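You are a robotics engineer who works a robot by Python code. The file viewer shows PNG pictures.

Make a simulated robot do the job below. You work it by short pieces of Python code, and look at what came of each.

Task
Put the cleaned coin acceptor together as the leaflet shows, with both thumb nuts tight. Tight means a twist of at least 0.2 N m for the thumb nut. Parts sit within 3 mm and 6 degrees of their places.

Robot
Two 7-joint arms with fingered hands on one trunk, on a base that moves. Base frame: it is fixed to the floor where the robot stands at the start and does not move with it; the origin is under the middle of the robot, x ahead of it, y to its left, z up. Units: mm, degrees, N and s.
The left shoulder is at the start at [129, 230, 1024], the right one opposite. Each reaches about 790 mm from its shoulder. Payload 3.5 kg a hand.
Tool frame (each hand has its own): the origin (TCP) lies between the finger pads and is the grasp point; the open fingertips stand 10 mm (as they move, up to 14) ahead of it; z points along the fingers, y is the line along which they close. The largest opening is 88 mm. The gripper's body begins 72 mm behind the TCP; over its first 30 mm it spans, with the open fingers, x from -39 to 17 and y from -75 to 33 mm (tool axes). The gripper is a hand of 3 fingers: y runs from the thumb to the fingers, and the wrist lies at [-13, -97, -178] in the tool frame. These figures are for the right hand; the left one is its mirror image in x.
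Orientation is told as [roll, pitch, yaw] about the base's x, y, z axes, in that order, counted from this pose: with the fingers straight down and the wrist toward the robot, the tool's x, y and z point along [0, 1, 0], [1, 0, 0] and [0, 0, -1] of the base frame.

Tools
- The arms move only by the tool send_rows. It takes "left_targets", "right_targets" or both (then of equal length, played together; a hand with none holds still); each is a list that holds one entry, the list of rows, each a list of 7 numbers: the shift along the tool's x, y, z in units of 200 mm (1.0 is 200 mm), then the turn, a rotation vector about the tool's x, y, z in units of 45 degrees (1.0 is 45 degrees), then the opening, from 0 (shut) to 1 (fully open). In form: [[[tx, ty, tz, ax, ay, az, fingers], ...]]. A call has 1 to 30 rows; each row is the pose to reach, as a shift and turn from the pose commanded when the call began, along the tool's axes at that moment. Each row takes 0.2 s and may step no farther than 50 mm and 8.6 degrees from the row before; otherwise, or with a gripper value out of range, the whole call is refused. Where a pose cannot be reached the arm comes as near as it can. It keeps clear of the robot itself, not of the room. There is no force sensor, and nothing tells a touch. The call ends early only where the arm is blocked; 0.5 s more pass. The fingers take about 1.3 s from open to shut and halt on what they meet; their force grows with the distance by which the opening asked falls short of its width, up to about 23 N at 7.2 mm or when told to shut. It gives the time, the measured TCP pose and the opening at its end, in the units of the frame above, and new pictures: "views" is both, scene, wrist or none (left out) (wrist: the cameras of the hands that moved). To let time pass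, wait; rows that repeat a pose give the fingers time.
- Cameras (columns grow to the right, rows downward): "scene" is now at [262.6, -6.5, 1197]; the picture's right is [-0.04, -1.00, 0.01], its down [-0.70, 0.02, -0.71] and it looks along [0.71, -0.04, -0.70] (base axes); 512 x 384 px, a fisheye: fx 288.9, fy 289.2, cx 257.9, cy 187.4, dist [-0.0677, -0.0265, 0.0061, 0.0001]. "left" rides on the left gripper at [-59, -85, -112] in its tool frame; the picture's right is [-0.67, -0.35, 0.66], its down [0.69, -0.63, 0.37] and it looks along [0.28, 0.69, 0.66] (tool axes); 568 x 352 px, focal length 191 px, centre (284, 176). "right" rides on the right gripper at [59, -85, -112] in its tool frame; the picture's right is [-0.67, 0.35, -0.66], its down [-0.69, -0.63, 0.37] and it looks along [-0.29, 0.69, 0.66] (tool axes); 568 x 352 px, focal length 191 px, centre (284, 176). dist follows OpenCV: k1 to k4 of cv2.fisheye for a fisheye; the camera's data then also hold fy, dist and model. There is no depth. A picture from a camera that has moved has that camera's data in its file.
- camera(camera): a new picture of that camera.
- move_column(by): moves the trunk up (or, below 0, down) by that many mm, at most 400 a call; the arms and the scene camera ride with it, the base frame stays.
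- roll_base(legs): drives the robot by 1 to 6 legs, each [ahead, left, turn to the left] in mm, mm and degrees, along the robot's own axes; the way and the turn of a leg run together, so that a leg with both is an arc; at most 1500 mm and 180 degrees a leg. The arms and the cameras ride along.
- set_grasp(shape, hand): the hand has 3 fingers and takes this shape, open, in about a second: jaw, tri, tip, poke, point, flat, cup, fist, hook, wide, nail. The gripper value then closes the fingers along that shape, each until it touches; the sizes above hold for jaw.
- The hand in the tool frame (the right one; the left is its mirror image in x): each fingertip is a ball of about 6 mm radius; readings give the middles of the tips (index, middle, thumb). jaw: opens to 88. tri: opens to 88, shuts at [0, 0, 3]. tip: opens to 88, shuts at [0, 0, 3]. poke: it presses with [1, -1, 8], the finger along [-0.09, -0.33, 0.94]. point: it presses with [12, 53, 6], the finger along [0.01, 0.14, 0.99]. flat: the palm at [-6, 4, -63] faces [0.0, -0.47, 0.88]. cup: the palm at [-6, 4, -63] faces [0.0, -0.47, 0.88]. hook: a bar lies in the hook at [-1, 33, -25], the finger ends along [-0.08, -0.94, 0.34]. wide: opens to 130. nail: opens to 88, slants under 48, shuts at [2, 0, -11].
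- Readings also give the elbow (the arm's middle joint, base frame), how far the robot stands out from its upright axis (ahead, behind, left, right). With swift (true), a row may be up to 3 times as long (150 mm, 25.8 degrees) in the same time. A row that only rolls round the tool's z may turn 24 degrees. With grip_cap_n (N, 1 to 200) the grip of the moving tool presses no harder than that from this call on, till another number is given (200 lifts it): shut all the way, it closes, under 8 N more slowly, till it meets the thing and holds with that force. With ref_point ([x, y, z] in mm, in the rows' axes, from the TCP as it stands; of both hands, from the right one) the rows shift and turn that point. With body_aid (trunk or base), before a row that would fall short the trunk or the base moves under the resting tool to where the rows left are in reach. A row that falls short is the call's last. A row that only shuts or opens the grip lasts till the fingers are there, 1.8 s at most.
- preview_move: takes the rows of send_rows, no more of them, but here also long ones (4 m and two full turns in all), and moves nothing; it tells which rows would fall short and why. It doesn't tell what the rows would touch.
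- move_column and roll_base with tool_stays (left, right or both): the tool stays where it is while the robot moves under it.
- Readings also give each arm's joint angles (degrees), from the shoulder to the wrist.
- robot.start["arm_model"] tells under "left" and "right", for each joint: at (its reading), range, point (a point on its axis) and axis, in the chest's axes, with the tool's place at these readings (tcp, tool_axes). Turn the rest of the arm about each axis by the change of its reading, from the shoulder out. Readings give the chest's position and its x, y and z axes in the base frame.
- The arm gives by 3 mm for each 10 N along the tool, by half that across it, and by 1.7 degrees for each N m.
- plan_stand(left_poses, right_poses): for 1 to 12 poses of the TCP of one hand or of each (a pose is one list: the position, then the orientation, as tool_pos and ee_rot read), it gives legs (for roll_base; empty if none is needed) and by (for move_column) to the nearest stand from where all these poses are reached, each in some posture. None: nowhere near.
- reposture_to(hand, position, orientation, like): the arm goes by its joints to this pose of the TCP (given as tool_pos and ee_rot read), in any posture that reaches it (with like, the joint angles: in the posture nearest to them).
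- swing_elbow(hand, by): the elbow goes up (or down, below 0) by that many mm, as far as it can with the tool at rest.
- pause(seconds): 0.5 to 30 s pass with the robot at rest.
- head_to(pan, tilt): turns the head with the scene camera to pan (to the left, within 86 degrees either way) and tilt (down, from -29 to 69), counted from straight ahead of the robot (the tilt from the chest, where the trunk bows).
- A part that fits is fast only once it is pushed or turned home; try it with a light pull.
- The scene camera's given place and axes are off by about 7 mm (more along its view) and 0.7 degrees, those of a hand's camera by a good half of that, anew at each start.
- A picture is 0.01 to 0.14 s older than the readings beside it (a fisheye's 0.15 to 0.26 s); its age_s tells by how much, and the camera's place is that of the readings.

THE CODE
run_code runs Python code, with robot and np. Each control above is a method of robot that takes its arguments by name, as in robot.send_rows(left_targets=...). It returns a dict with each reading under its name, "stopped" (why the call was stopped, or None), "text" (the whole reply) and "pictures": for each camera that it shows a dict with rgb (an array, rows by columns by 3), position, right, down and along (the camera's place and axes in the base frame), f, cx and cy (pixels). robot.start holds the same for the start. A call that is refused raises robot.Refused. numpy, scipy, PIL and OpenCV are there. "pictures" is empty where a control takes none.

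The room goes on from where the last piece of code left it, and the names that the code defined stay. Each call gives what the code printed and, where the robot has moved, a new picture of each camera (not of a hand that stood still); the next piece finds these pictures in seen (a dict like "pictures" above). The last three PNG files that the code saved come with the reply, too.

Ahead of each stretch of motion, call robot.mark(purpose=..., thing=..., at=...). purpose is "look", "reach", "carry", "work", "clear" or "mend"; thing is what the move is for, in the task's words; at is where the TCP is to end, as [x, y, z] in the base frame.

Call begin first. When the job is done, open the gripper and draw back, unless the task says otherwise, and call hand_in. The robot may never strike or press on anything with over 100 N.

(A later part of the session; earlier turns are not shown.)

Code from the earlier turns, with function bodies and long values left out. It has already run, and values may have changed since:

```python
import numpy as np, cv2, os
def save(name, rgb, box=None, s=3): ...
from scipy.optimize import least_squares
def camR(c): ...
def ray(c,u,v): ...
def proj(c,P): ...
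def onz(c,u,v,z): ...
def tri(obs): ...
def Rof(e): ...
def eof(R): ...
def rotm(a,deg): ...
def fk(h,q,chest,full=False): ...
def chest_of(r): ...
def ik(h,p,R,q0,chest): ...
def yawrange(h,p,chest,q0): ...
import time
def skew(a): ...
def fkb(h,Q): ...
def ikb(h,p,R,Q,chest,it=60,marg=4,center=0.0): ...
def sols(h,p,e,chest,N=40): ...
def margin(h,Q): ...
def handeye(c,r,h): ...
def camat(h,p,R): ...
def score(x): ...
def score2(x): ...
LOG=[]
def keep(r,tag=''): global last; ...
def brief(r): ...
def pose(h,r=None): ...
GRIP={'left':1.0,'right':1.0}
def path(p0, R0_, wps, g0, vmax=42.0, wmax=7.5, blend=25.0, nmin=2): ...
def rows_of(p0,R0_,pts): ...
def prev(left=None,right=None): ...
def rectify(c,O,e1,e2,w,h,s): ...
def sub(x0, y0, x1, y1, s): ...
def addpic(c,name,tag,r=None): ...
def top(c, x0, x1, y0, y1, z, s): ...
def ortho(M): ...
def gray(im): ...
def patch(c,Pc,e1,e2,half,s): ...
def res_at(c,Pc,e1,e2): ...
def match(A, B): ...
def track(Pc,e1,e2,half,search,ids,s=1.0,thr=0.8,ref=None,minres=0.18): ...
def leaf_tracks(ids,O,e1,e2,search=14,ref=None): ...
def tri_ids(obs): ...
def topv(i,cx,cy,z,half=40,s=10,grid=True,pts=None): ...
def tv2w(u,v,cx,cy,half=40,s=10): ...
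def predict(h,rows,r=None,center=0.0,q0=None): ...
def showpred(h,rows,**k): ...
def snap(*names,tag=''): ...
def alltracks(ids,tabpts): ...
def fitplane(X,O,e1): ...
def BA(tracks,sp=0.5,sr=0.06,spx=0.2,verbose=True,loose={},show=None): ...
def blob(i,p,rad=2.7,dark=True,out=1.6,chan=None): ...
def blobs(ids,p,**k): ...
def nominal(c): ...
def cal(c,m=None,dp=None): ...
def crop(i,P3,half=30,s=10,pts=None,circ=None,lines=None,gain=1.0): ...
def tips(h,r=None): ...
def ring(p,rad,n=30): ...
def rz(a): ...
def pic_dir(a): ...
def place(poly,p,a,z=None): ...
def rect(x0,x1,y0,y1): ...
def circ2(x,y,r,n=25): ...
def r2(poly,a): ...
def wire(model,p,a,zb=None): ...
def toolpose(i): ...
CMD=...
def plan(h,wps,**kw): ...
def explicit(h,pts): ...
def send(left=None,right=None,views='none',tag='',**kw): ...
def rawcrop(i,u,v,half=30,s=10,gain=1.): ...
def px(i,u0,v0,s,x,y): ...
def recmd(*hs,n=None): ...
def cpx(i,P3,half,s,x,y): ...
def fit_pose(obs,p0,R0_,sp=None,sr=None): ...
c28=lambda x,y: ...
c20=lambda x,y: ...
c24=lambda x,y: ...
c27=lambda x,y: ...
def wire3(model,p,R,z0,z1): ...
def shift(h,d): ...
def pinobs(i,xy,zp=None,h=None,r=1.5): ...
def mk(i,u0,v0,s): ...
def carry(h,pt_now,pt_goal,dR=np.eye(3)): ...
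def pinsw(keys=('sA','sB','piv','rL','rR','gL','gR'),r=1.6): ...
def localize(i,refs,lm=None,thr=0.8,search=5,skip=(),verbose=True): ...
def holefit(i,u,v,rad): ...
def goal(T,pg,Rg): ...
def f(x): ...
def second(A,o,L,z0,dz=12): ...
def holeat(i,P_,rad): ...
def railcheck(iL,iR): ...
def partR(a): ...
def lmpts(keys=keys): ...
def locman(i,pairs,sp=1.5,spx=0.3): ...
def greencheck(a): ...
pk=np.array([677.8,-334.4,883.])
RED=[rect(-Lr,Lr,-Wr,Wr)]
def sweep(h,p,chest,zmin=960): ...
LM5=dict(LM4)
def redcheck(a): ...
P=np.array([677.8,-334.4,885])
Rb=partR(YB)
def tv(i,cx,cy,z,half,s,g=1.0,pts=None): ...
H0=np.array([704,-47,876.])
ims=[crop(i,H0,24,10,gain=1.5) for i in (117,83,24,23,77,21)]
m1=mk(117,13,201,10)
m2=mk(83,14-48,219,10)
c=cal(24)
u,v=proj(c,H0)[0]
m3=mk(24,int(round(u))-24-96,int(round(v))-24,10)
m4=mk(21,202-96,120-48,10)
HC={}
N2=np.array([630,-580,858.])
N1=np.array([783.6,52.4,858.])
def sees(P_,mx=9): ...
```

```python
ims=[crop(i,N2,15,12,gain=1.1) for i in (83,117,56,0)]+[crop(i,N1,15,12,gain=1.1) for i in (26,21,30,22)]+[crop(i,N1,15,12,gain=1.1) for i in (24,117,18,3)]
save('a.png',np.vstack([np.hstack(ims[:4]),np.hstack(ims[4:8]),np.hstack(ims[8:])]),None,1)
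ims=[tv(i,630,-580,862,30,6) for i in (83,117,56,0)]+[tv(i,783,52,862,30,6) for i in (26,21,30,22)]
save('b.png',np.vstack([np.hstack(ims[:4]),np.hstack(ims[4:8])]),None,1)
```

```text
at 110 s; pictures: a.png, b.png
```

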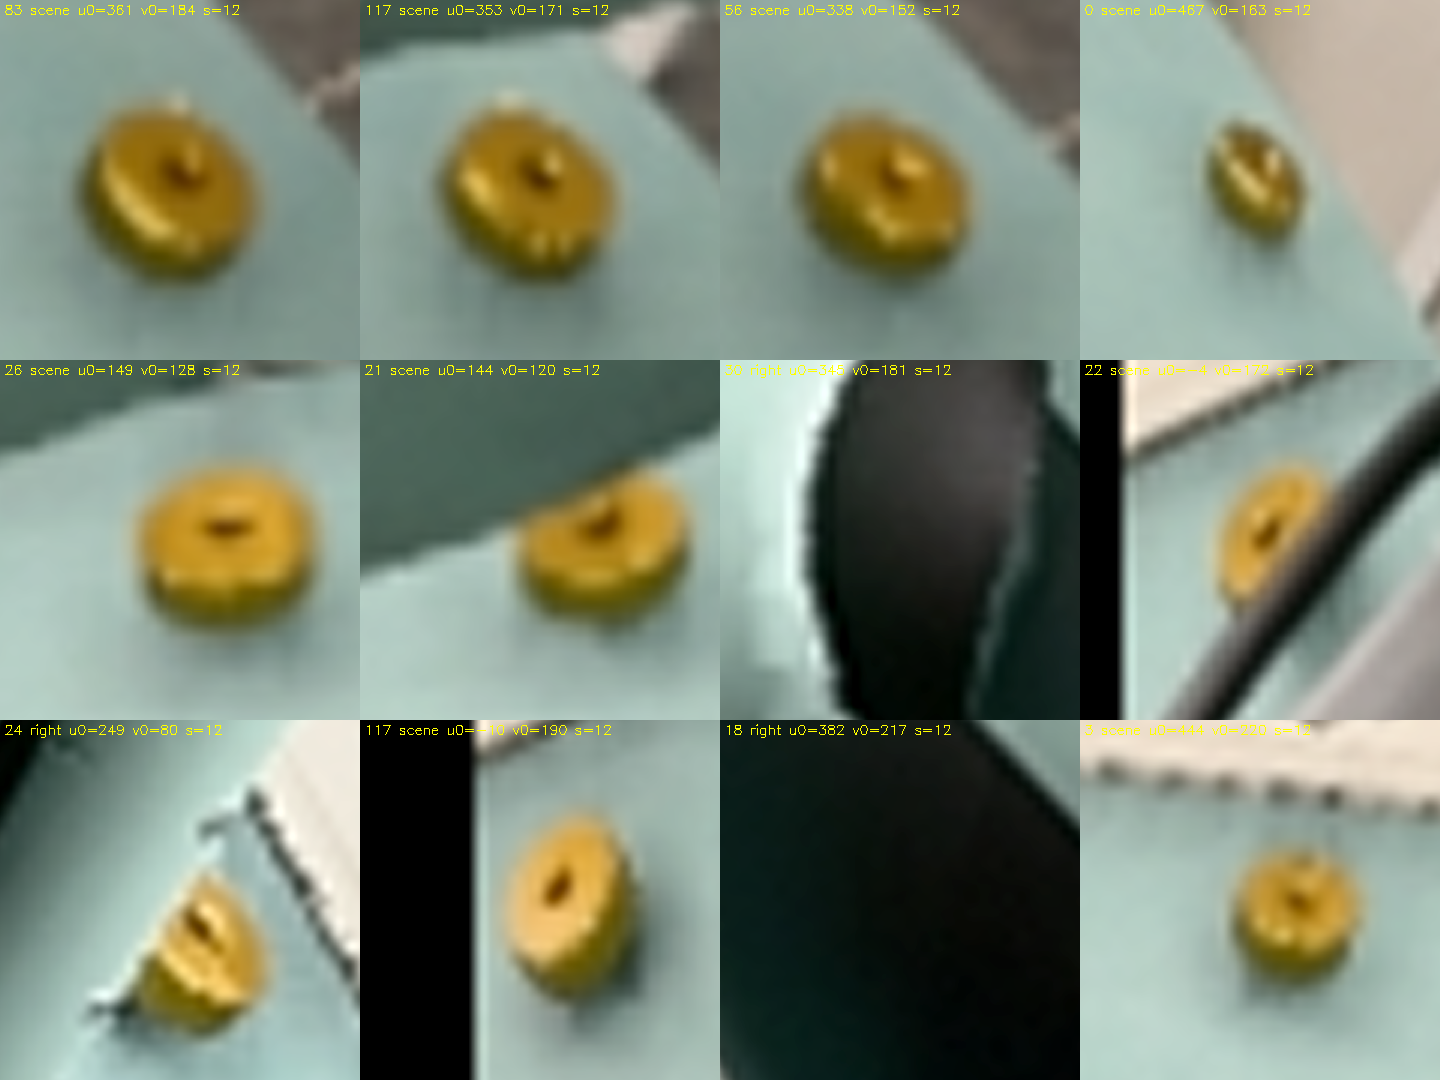

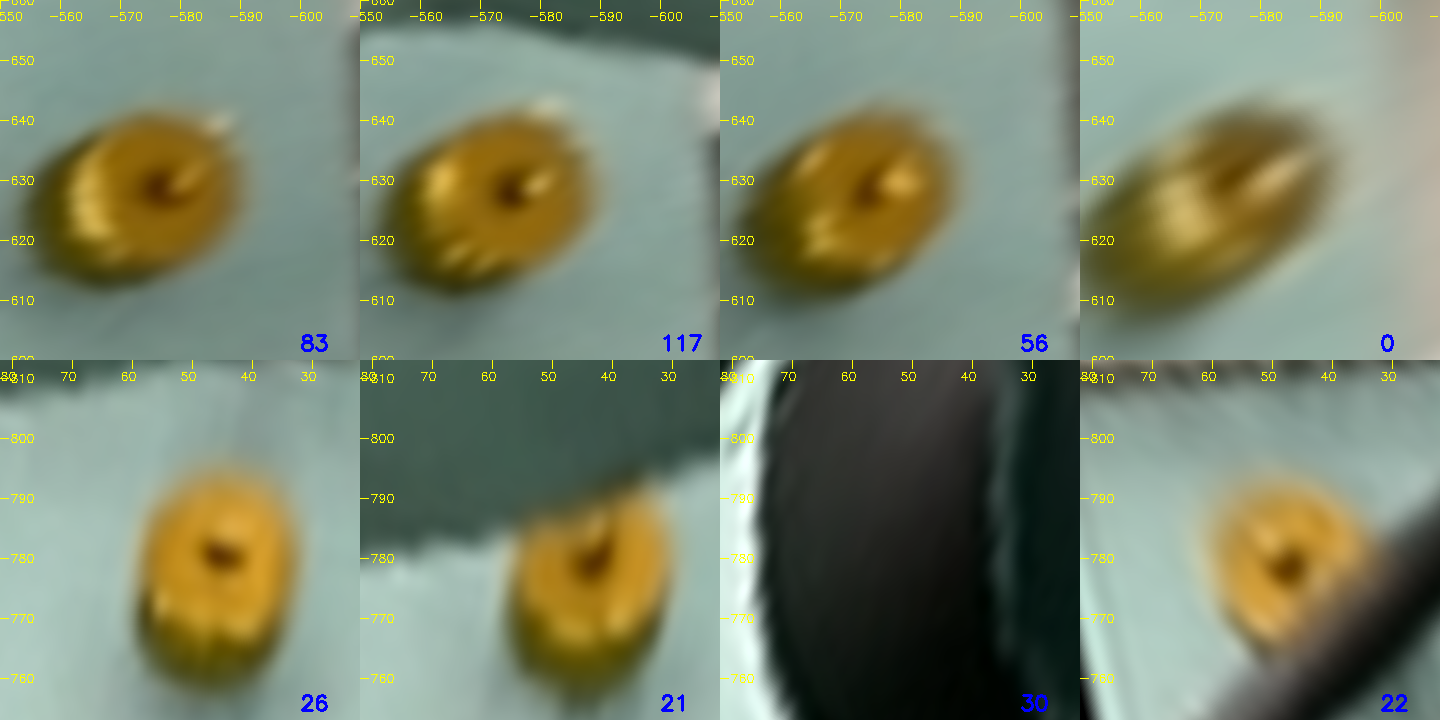

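```python
p,R=CMD['right']
robot.mark(purpose='clear',thing='red block',at=[700,-430,945])
rows=plan('right',[(p+[0,0,30],R,0.0),(np.array([700,-430,945.]),Rof([0,0,25]),0.3)],vmax=35)
print(len(rows),prev(None,rows)); showpred('right',rows)
r=send(right=rows)
time.sleep(0.2)
a=snap('left','right','scene')
localize(a[0],[115,112,109],LM5); localize(a[2],[117,111,96],LM5); localize(a[1],[116,113,78,63],LM5)
seat=np.r_[pk[:2],878.3+5]
W=wire3(RED,seat,Rb,-5,5)
save('a.png',np.vstack([np.hstack([crop(a[1],P,24,15,gain=1.2,lines=W),crop(a[0],P,18,20,gain=1.5,lines=W)]),np.hstack([crop(a[2],P,18,20,gain=1.2,lines=W),crop(a[0],P+[-10,30,0],72,5,gain=1.3)])]),None,1)
```

```text
5 rows: every row is in reach
right fingertips at the last pose, as now bent (base frame): [[700.0, -428.0, 943.0], [700.0, -438.0, 993.0], [694.0, -434.0, 944.0]]
5 every row is in reach
right fingertips at the last pose, as now bent (base frame): [[700.0, -428.0, 943.0], [700.0, -438.0, 993.0], [694.0, -434.0, 944.0]]
right pred q [ 85. 102. -43. 123. 118. -76.  48.] err 0.0 elbow end [ 407. -676. 1077.] min elbow z 1057
t 112.0 stopped None chest [261.5, -165.4, 997.9]
  right cmd [ 700. -430.  945.] [ 0.  0. 25.] read-cmd [-0.6  0.2  1. ] [-0.05 -0.13 -0.2 ] gap 25.2 elb [407.9, -676.7, 1071.9] 
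    q [84.6, 101.2, -42.7, 123.4, 117.4, -76.2, 48.4] tips [[0.1, 18.6, 3.1], [-6.8, -2.9, -40.4], [-1.1, -20.0, 3.1]]
snap {'left': 118, 'right': 119, 'scene': 120}
118 left dp [ 0.21 -0.81  0.46  0.01 -0.03  0.01] {'tabL': 0.1, 'bFL': 0.0, 'bFR': 0.4, 'pFR': 0.2, 'long': 0.3, 'stL': 0.0, 'bBL': 0.1, 'pFL': 0.0, 'knob': 0.0, 'stRtop': 0.4, 'bossR': 0.2, 'gLh': 0.1, 'gRh': 0.1, 'rLh': 0.1, 'rRh': 0.1, 'pivh': 0.1, 'sB': 0.1}
   tool [ 716.45 -168.43  964.18] [  0.09  -0.26 -55.04] tool-cmd [-1.35 -1.03  0.08]
120 scene dp [-0.28 -0.34  0.12  0.01  0.01 -0.  ] {'tabL': 0.2, 'tabR': 0.3, 'bFL': 0.1, 'pFR': 0.4, 'stL': 0.1, 'bBL': 0.1, 'pFL': 0.2, 'knob': 0.1, 'stRtop': 0.2, 'bossR': 0.1, 'gLh': 0.2, 'gRh': 0.2, 'rLh': 0.2, 'rRh': 0.1, 'pivh': 0.1, 'sB': 0.1}
119 right dp [-0.08 -0.82  0.72 -0.03  0.02 -0.02] {'tabR': 0.1, 'bFR': 1.8, 'pFR': 0.7, 'long': 1.5, 'stL': 0.4, 'pFL': 0.2, 'knob': 0.4, 'stRtop': 0.7, 'bossR': 0.1, 'gLh': 1.1, 'gRh': 1.0, 'rLh': 0.9, 'rRh': 0.9, 'pivh': 0.6, 'sB': 0.1}
   tool [ 700.19 -429.1   945.85] [-0.15 -0.07 24.8 ] tool-cmd [0.19 0.9  0.85]
at 112 s; pictures: scene, right, a.png
```

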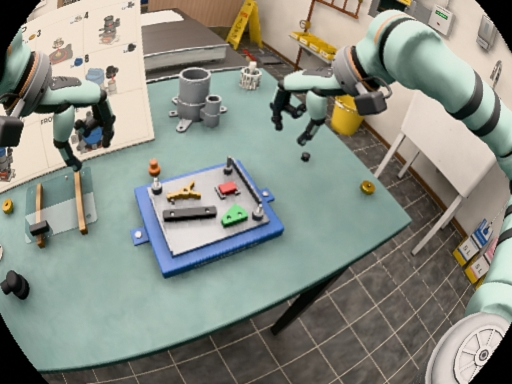

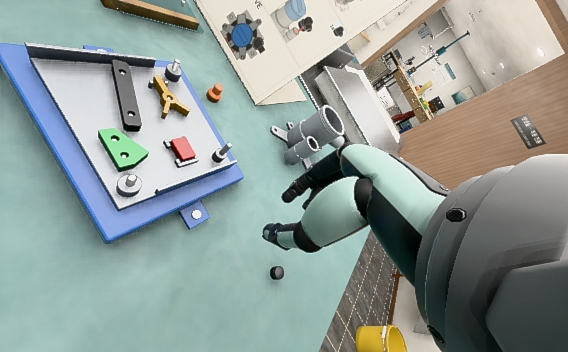

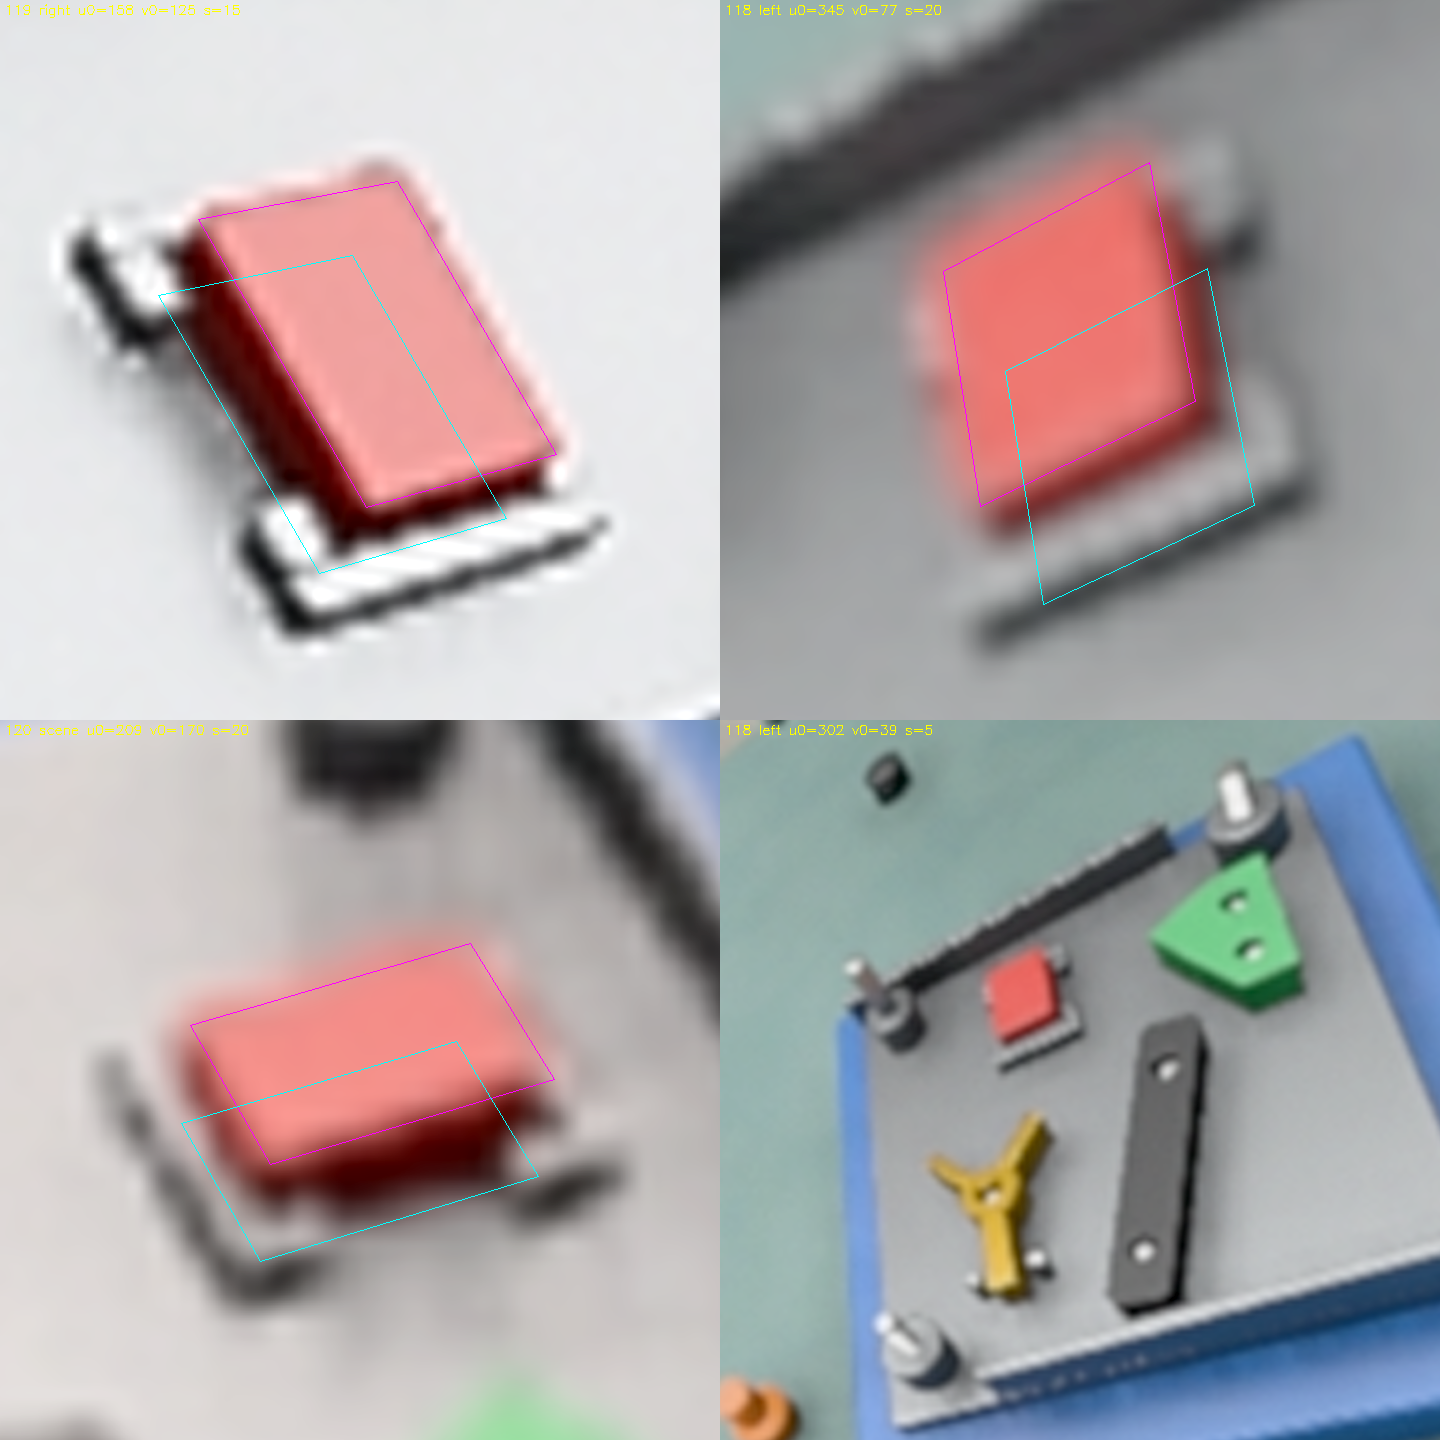

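```python
def cent(i,P_,half,fn,s=10):
    c=cal(i); u,v=proj(c,P_)[0]; u0,v0=int(round(u))-half,int(round(v))-half
    M=np.array([[s,0,-u0*s],[0,s,-v0*s]],float)
    im=cv2.warpAffine(np.ascontiguousarray(c['rgb']),M,(2*half*s,2*half*s),flags=cv2.INTER_CUBIC).astype(float)
    return im,u0,v0
# edge-fit of a flat polygon (top face) in several pictures: offset of each edge along its normal
def edgeoff(i,A,B,inner,rng=2.5):
    c=cal(i); t=np.linspace(0.25,0.75,9)[:,None]; pa=proj(c,A+(B-A)*t); d=proj(c,np.array([A,B])); d=d[1]-d[0]; n=np.array([-d[1],d[0]]); n/=np.linalg.norm(n)
    if n@(proj(c,inner)[0]-pa.mean(0))>0: n=-n
    o=np.arange(-rng,rng+.01,0.05); g=c['rgb'].astype(np.float32)@np.array([.299,.587,.114],np.float32)
    X=(pa[None]+o[:,None,None]*n).astype(np.float32); pr=cv2.remap(g,X[...,0],X[...,1],cv2.INTER_CUBIC).mean(1)
    gr=np.abs(np.gradient(cv2.GaussianBlur(pr[None],(0,0),4)[0])); k=gr.argmax()
    return pa.mean(0)+o[k]*n,n,gr[k]*20,o[k]
cn=np.array([[-10.4,-6.5],[10.4,-6.5],[10.4,6.5],[-10.4,6.5]])
E=[]
for i in a:
    for k in range(4):
        f=lambda q:np.r_[pk[:2],888.3]+Rb@np.r_[q,0]
        m,n,g,o=edgeoff(i,f(cn[k]),f(cn[(k+1)%4]),f([0,0]),1.6); print(i,LOG[i]['name'],['front','right','back','left'][k],round(o,2),round(g))
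        E.append((i,k,m,n,g))
def res(x):
    e=[]
    for i,k,m,n,g in E:
        if g<15: continue
        q=(cn[k]+cn[(k+1)%4])/2*[x[3]/10.4,x[4]/6.5]
        e.append((proj(cal(i),np.r_[pk[:2],888.3]+Rb@np.r_[q+x[:2],x[2]])[0]-m)@n)
    return np.r_[e,(x[3]-10.3)*.3,(x[4]-6.5)*.3]
s=least_squares(res,[0,0,0,10.4,6.5]); print(s.x,s.fun)
```

```text
118 left front -0.25 45
118 left right 1.2 12
118 left back 1.3 2
118 left left 0.2 55
119 right front -0.05 108
119 right right 0.1 113
119 right back 0.75 63
119 right left 0.75 52
120 scene front -0.15 69
120 scene right 1.25 5
120 scene back 0.4 8
120 scene left 0.2 53
[-0.19  0.35  0.27 10.77  6.79] [ 0.15 -0.04 -0.14 -0.02 -0.01 -0.08 -0.01  0.11  0.14  0.09]
at 112 s; pictures: none, as the robot has not moved
```

```python
robot.mark(purpose='reach',thing='clear cover',at=[701,-55,878])
r=keep(robot.roll_base(legs=[[-80,0,0]]),'roll7'); print(r['stopped']); brief(r)
r=keep(robot.set_grasp(shape='jaw',hand='left')); r=keep(robot.set_grasp(shape='jaw',hand='right')); GRIP['left']=1.0; GRIP['right']=1.0
recmd(); print(CMD['left'][0],eof(CMD['left'][1]),CMD['right'][0],eof(CMD['right'][1]))
print(r['text'])
a=snap('left','right','scene')
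localize(a[0],[118,77,51],LM5); localize(a[2],[120,79,64],LM5); localize(a[1],[119,63,78],LM5)
```

```text
None
t 113.6 stopped None base [106.8, -163.9, 0.5] chest [184.0, -164.5, 996.9]
  left [638.2, -167.2, 962.6] [-0.1, -0.1, -54.9] gap 32.8 q [95.3, 37.5, -33.1, 104.6, 111.1, -114.0, 60.0] elb [532.9, 146.5, 972.8]
  right [622.3, -429.8, 944.3] [-0.1, -0.1, 24.9] gap 25.1 q [84.5, 101.1, -42.8, 123.4, 117.2, -76.2, 48.4] elb [328.0, -679.5, 1075.3]
  pics {'scene': 121}
[ 637.7 -166.8  963.5] [  0.   -0.2 -54.9] [ 621.6 -429.6  945.8] [-0.1 -0.1 24.9]
t: 115.4
left_tool_pos: [637.7, -166.8, 963.5]
left_ee_rot: [0.0, -0.2, -54.9]
left_finger_gap: 86.9
left_shape: jaw
left_fingertips: [[-4.7, 45.0, 3.6], [9.0, 49.4, 4.6], [0.1, -49.6, 1.0]]
left_joint angles: [95.3, 37.6, -33.1, 104.7, 111.1, -114.0, 60.1]
left_elbow: [532.9, 146.5, 972.8]
right_tool_pos: [621.6, -429.6, 945.8]
right_ee_rot: [-0.1, -0.1, 24.9]
right_finger_gap: 80.1
right_shape: jaw
right_fingertips: [[3.3, 48.2, 3.5], [-8.8, 45.7, 3.0], [-0.2, -50.0, 1.2]]
right_joint angles: [84.6, 101.2, -42.7, 123.5, 117.3, -76.1, 48.5]
right_elbow: [329.0, -676.4, 1072.1]
trunk travel left (down, up): [-91.0, 364.0]
robot x, y, heading: [106.9, -163.9, 0.5]
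stands out: [581.0, 245.0, 372.0, 586.0]
chest position: [183.8, -164.9, 997.1]
chest axes: [[0.9388, 0.0083, -0.3443], [-0.0085, 1.0, 0.0011], [0.3443, 0.0019, 0.9389]]
head pan, tilt: [-28.0, 30.0]
snap {'left': 122, 'right': 123, 'scene': 124}
122 left dp [ 0.11 -1.19  1.    0.02 -0.01  0.02] {'tabL': 0.1, 'bFL': 0.2, 'bFR': 0.2, 'pFR': 0.3, 'long': 0.3, 'stL': 0.1, 'bBL': 0.1, 'pFL': 0.1, 'stRtop': 0.1, 'bossR': 0.1, 'gLh': 0.2, 'gRh': 0.0, 'rLh': 0.2, 'rRh': 0.4, 'pivh': 0.1, 'sB': 0.2}
   tool [ 638.02 -168.49  963.25] [  0.11  -0.29 -54.95] tool-cmd [ 0.32 -1.69 -0.25]
124 scene dp [-0.32 -0.16  0.01  0.01 -0.    0.02] {'tabL': 0.3, 'tabR': 0.3, 'bFL': 0.2, 'bFR': 0.2, 'pFR': 0.1, 'long': 0.6, 'stL': 0.5, 'bBL': 0.0, 'pFL': 0.2, 'knob': 0.3, 'stRtop': 0.3, 'bossR': 0.1, 'gLh': 0.1, 'gRh': 0.3, 'rLh': 0.0, 'rRh': 0.1, 'pivh': 0.4, 'sB': 0.2}
123 right dp [-0.51 -0.23 -0.92 -0.   -0.01  0.  ] {'tabR': 0.1, 'long': 0.4, 'stL': 0.5, 'knob': 1.3, 'stRtop': 0.7, 'gLh': 0.0, 'gRh': 0.0, 'rLh': 0.2, 'rRh': 0.2, 'pivh': 0.4, 'sB': 1.3}
   tool [ 620.73 -429.11  946.07] [ 0.01 -0.08 24.93] tool-cmd [-0.87  0.49  0.27]
at 116 s; pictures: scene, right, left
```

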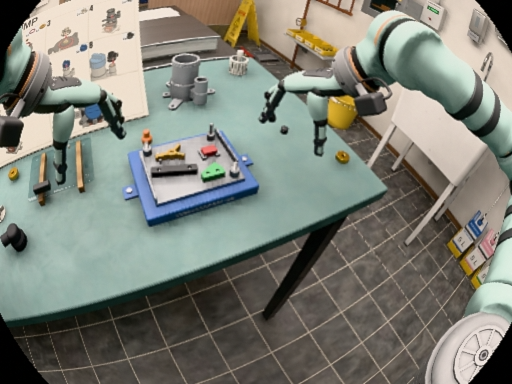

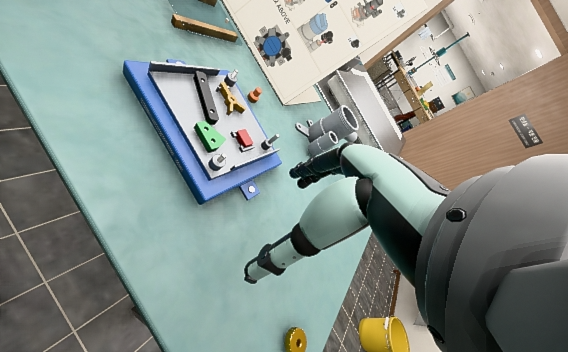

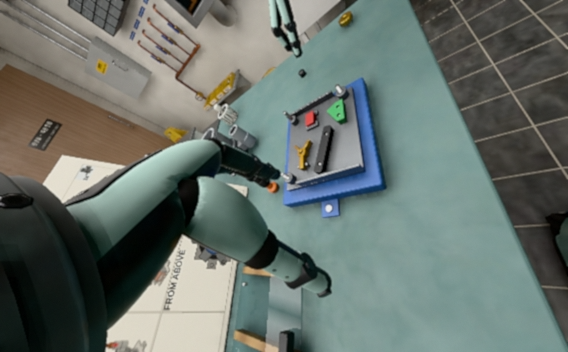

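```python
N2=np.array([628.5,-577,862.])
circ_=lambda P_,r_:P_+r_*np.c_[np.cos(np.linspace(0,2*np.pi,40)),np.sin(np.linspace(0,2*np.pi,40)),np.zeros(40)]
W=[circ_(N2,13),circ_(N2,3),(circ_(N2-[0,0,11],13),(0,255,255))]
save('a.png',np.hstack([crop(123,N2,16,15,lines=W),crop(122,N2,16,15,gain=1.3,lines=W),crop(124,N2,16,15,lines=W)]),None,1)
HG=np.array([700.8,-54.5,878.]); RH=Rof([0,-2,3.3])
rowsL=plan('left',[(HG+[0,0,45],RH,0.45),(HG+[0,0,22],RH,0.4)],vmax=35)
print(len(rowsL)); showpred('left',rowsL)
rowsL2=plan('left',[(HG+[0,0,45],RH,0.45),(HG,RH,0.4),(HG+[0,0,55],RH,0),(HG+[-77,-219,55],RH,0),(HG+[-77,-219,22],RH,0)],vmax=35)
print(len(rowsL2)); showpred('left',rowsL2)
o=predict('left',rowsL2)
for x in o: print(x[0].round(),x[2].round())
```

```text
10
left pred q [  94.   53.  -49.  111.   96. -123.  114.] err 0.0 elbow end [509. 212. 985.] min elbow z 972
20
left pred q [ 116.   20.  -67.   95.  105. -130.  144.] err 0.0 elbow end [ 538.   19. 1041.] min elbow z 972
[  95.   39.  -34.  106.  110. -114.   63.] [532. 151. 972.]
[  95.   41.  -35.  108.  107. -114.   69.] [529. 163. 974.]
[  94.   44.  -36.  109.  105. -115.   76.] [525. 174. 976.]
[  94.   46.  -38.  110.  103. -116.   83.] [522. 184. 980.]
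[  95.   48.  -40.  111.  102. -117.   89.] [518. 192. 984.]
[  95.   50.  -42.  111.  101. -119.   96.] [516. 199. 988.]
[  96.   51.  -44.  111.  100. -121.  103.] [513. 204. 993.]
[  96.   52.  -47.  110.  100. -123.  110.] [511. 208. 998.]
[  95.   53.  -49.  111.   98. -123.  114.] [509. 211. 992.]
[  92.   52.  -49.  112.   94. -122.  114.] [508. 213. 979.]
[  96.   53.  -49.  111.   98. -124.  114.] [510. 211. 994.]
[ 100.   52.  -50.  109.  102. -126.  117.] [ 515.  199. 1011.]
[ 103.   48.  -53.  109.  104. -128.  123.] [ 524.  176. 1020.]
[ 107.   44.  -56.  108.  105. -130.  129.] [ 532.  151. 1030.]
[ 110.   39.  -59.  106.  107. -131.  133.] [ 538.  123. 1039.]
[ 113.   34.  -62.  103.  108. -131.  137.] [ 540.   94. 1047.]
[ 116.   29.  -63.  100.  109. -132.  140.] [ 540.   64. 1055.]
[ 119.   24.  -65.   96.  109. -132.  142.] [ 537.   34. 1061.]
[ 118.   21.  -66.   94.  107. -131.  143.] [ 536.   18. 1052.]
[ 116.   20.  -67.   95.  105. -130.  144.] [ 538.   19. 1041.]
at 116 s; pictures: a.png
```

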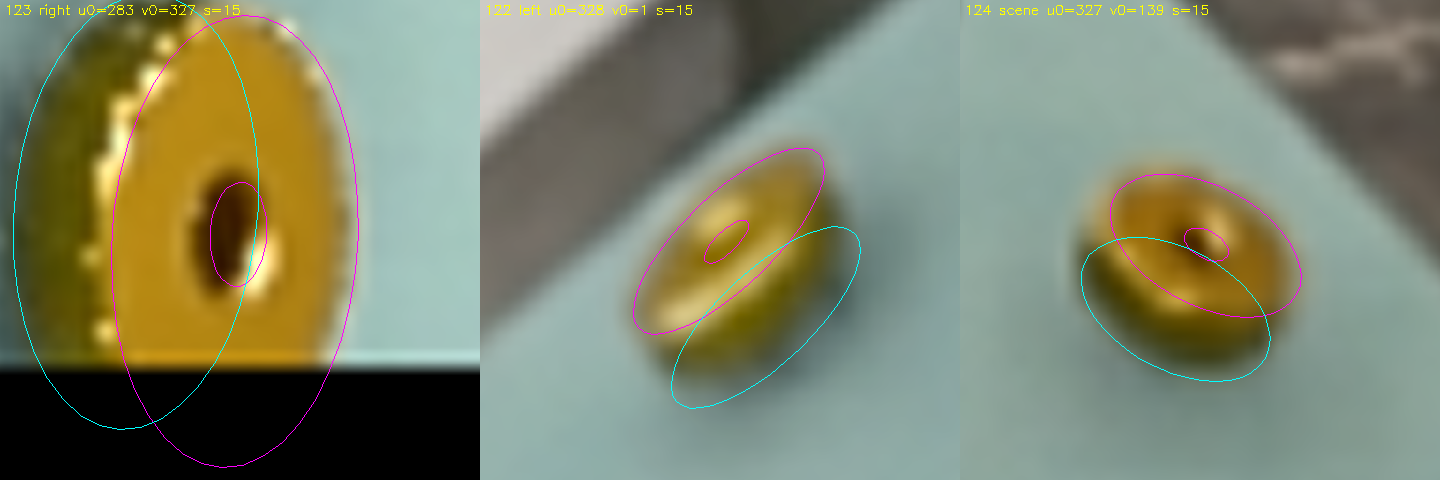

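```python
N2=np.array([628.5,-576.3,861.])
RN2=Rof([0,0,45]); NG2=np.r_[N2[:2],860.5]-RN2@np.array([-2,0.3,0])
rowsL=plan('left',[(HG+[0,0,45],RH,0.42),(HG+[0,0,20],RH,0.38)],vmax=35)
rowsR=plan('right',[(NG2+[0,10,50],RN2,0.58),(NG2+[0,0,20],RN2,0.53)],vmax=28)
print(len(rowsL),len(rowsR)); showpred('right',rowsR); print(prev(rowsL,rowsR))
robot.mark(purpose='reach',thing='clear cover (handle); right hand to a thumb nut',at=HG.round().tolist())
r=send(left=rowsL,right=rowsR)
time.sleep(0.2)
a=snap('left','right','scene')
```

```text
10 8
right pred q [ 70. 113. -55. 102. 150. -61. -27.] err 0.0 elbow end [ 279. -682. 1091.] min elbow z 1077
10 rows: every row is in reach
left fingertips at the last pose, as now bent (base frame): [[747.0, -58.0, 897.0], [749.0, -43.0, 896.0], [651.0, -58.0, 895.0]]
right fingertips at the last pose, as now bent (base frame): [[658.0, -537.0, 877.0], [667.0, -548.0, 877.0], [591.0, -611.0, 879.0]]
every row is in reach
left fingertips at the last pose, as now bent (base frame): [[747.0, -58.0, 897.0], [749.0, -43.0, 896.0], [651.0, -58.0, 895.0]]
right fingertips at the last pose, as now bent (base frame): [[658.0, -537.0, 877.0], [667.0, -548.0, 877.0], [591.0, -611.0, 879.0]]
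t 118.0 stopped None chest [183.8, -165.0, 996.8]
  left cmd [700.8 -54.5 898. ] [ 0.  -2.   3.3] read-cmd [-0.   0.5  0.2] [-0.1  -0.01 -0.1 ] gap 35.6 elb [508.0, 212.2, 984.8] 
    q [93.4, 52.6, -48.6, 111.3, 95.7, -122.3, 113.9] tips [[-5.3, 24.5, 2.9], [9.0, 21.9, 3.5], [-0.6, -23.9, 1.6]]
  right cmd [ 626.9 -575.1  880.5] [ 0.  0. 45.] read-cmd [-0.5 -0.5 -0.7] [0.14 0.   0.  ] gap 47.5 elb [277.4, -682.3, 1089.8] 
    q [67.9, 113.1, -52.8, 101.8, 150.1, -61.1, -27.1] tips [[5.0, 29.2, 3.0], [-9.2, 28.5, 3.2], [-0.4, -30.0, 2.2]]
snap {'left': 125, 'right': 126, 'scene': 127}
at 118 s; pictures: scene, right, left
```

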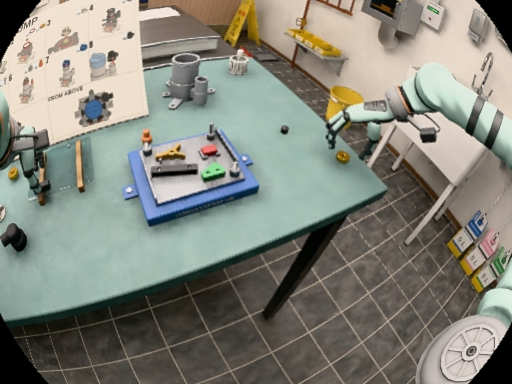

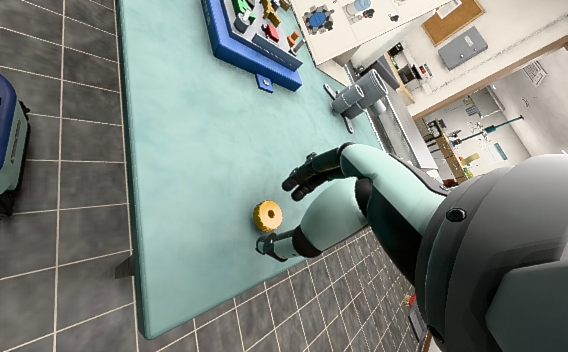

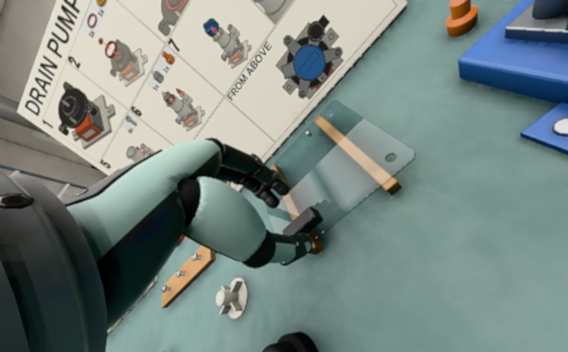

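```python
localize(127,[124,79,64],LM5)
localize(125,[122,118,77],LM5,thr=0.7)
print(toolpose(125)[0]-CMD['left'][0],toolpose(126)[0]-CMD['right'][0])
HB=[np.array([[-17,-5],[17,-5],[17,5],[-17,5],[-17,-5.]])]
hc=np.array([700.5,-50.2,868])
Wh=wire3(HB,hc,Rb,0,11)
W=[circ_(N2,13),circ_(N2,3.6),(circ_(N2-[0,0,10],13),(0,255,255))]
save('a.png',np.hstack([crop(125,hc+[0,0,5],30,12,gain=1.8,lines=Wh),crop(126,N2,24,15,lines=W)]),None,1)
save('b.png',tv(125,745,-85,868,75,9),None,1)
```

```text
127 scene dp [-0.62 -0.34  0.11 -0.    0.01 -0.02] {'tabL': 0.2, 'tabR': 0.1, 'bFL': 0.2, 'bFR': 0.1, 'pFR': 0.2, 'long': 0.1, 'stL': 0.1, 'bBL': 0.1, 'pFL': 0.1, 'knob': 0.1, 'stRtop': 0.1, 'bossR': 0.1, 'gLh': 0.0, 'gRh': 0.1, 'rLh': 0.0, 'rRh': 0.4, 'pivh': 0.1, 'sB': 0.5}
125 not localized
[-0.02  0.44  0.2 ] [-0.49 -0.49 -0.75]
at 118 s; pictures: a.png, b.png
```

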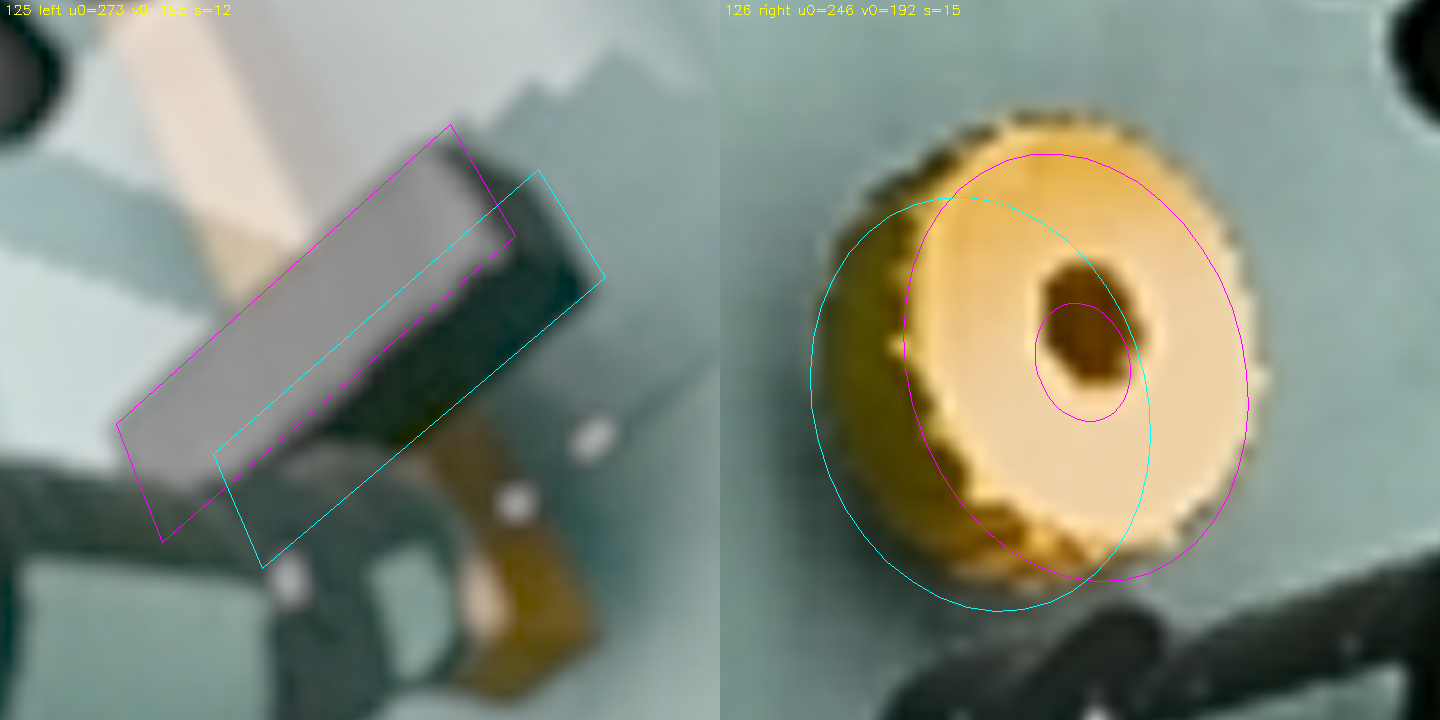

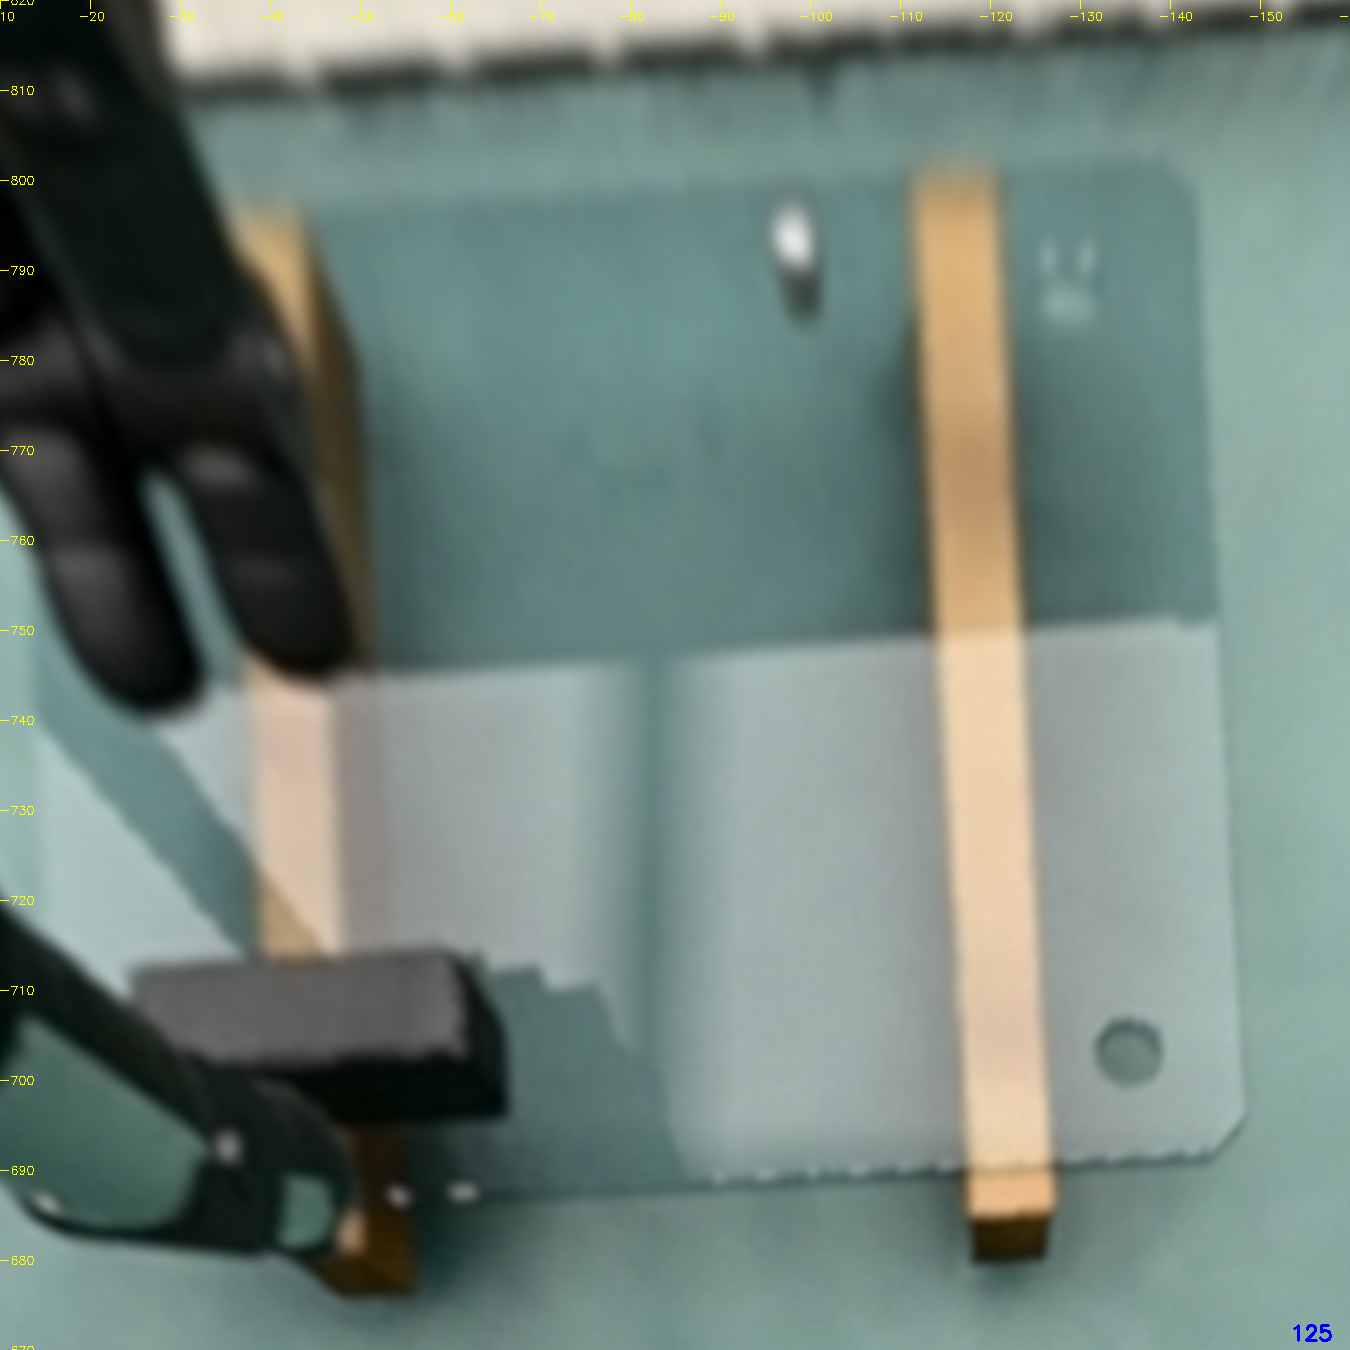

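```python
def pinw(xy,ztop,rp,rb,zb=888.2):
    return [(circ_(np.r_[xy,ztop],rp),(255,0,0)),(circ_(np.r_[xy,zb],rb),(255,0,255)),(circ_(np.r_[xy,zb],rp),(0,255,255))]
PIN={'stL':(np.array([708.96,-242.85]),900.4,2.6,8),'stR':(np.array([626.8,-355.2]),900.6,2.6,8),'long':(np.array([712.2,-348.1]),908.8,2.,5.5)}
def pinsheet(k,ids,half=15):
    xy,zt,rp,rb=PIN[k]; return [crop(i,np.r_[xy,892],half,int(180/half),gain=1.3,lines=pinw(xy,zt,rp,rb)) for i in ids]
A=pinsheet('stL',(46,116,119,118,122,55,62,68)); B=pinsheet('long',(46,119,118,55)); C_=pinsheet('stR',(116,119,118,62),18)
save('a.png',np.vstack([np.hstack(A[:4]),np.hstack(A[4:]),np.hstack(B),np.hstack(C_)]),None,1)
```

```text
at 118 s; pictures: a.png
```

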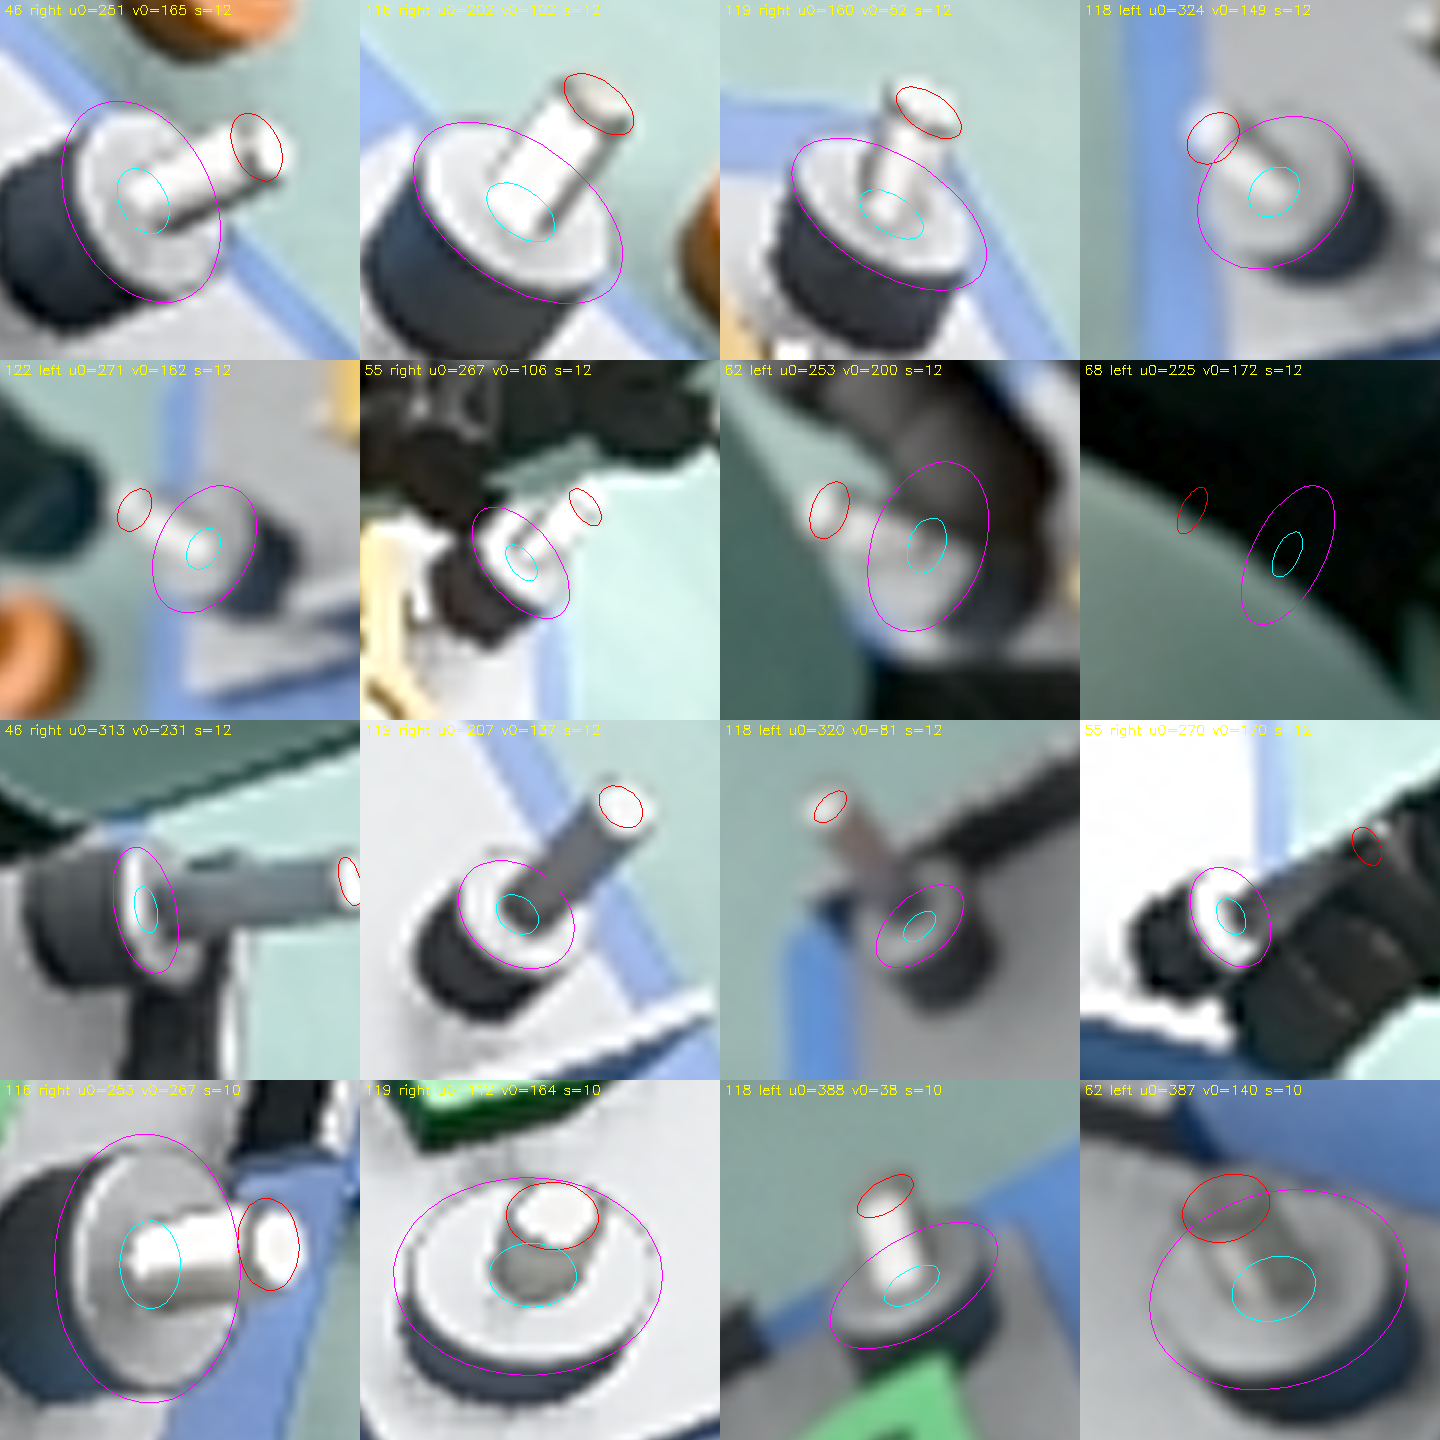

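```python
for z in (860,861,862):
    X=onz(cal(126),246+(1089-720)/15,192+323/15,z); print(z,X,X-(toolpose(126)[0]-CMD['right'][0]))
print(tri_ids([(126,246+(1089-720)/15,192+323/15),(123,283+228/15,327+236/15)]))
b=snap('right','left')
for i,j in ((b[0],126),(b[1],125)): print(toolpose(i)[0]-toolpose(j)[0])
```

```text
860 [ 630.42 -573.88  860.  ] [ 630.91 -573.39  860.75]
861 [ 629.59 -574.04  861.  ] [ 630.08 -573.55  861.75]
862 [ 628.77 -574.2   862.  ] [ 629.26 -573.72  862.75]
(array([ 626.53, -574.56,  864.36]), [array([-0.3,  0. ]), array([ 0.2, -0.1])])
snap {'right': 128, 'left': 129}
[0. 0. 0.]
[0. 0. 0.]
at 118 s; pictures: none, as the robot has not moved
```

```python
N2=np.array([629.5,-573.9,861.2]); NG2=np.r_[N2[:2],860.8]-RN2@np.array([-2,0.3,0])
HG=np.array([701.3,-55.3,878.2])
rowsL=explicit('left',[(HG+[0,0,11],RH,0.33),(HG+[0,0,3],RH,0.28),(HG,RH,0.26),(HG,RH,0.0)])
rowsR=explicit('right',[(NG2+[0,0,11],RN2,0.5),(NG2+[0,0,3],RN2,0.45),(NG2,RN2,0.42),(NG2,RN2,0.0)])
r=send(left=rowsL,right=rowsR,grip_cap_n=16)
time.sleep(0.3)
a=snap('left','right','scene')
W=[circ_(N2,13),circ_(N2,3.6),(circ_(N2-[0,0,10],13),(0,255,255))]
save('a.png',np.hstack([crop(a[0],hc+[0,0,5],45,8,gain=1.8,lines=Wh),crop(a[1],N2,36,10,lines=W)]),None,1)
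```

```text
t 120.7 stopped None chest [183.8, -164.9, 996.8]
  left cmd [701.3 -55.3 878.2] [ 0.  -2.   3.3] read-cmd [ 0.2 -0.3  0. ] [-0.1  -0.01 -0.1 ] gap 9.3 elb [505.6, 212.2, 969.7] 
    q [90.8, 51.9, -49.3, 111.7, 92.1, -120.5, 113.2] tips [[-4.9, 10.1, 2.4], [9.3, 5.7, 3.0], [-1.4, -11.6, 2.1]]
  right cmd [ 627.9 -572.7  860.8] [ 0.  0. 45.] read-cmd [ 0.  -0.7 -0.3] [0.14 0.   0.  ] gap 16.7 elb [281.5, -683.6, 1090.3] 
    q [66.3, 112.3, -53.9, 102.8, 148.5, -57.4, -28.9] tips [[6.4, 12.5, 4.6], [-8.7, 15.5, 2.8], [0.2, -15.7, 1.9]]
snap {'left': 130, 'right': 131, 'scene': 132}
at 121 s; pictures: scene, right, left, a.png
```

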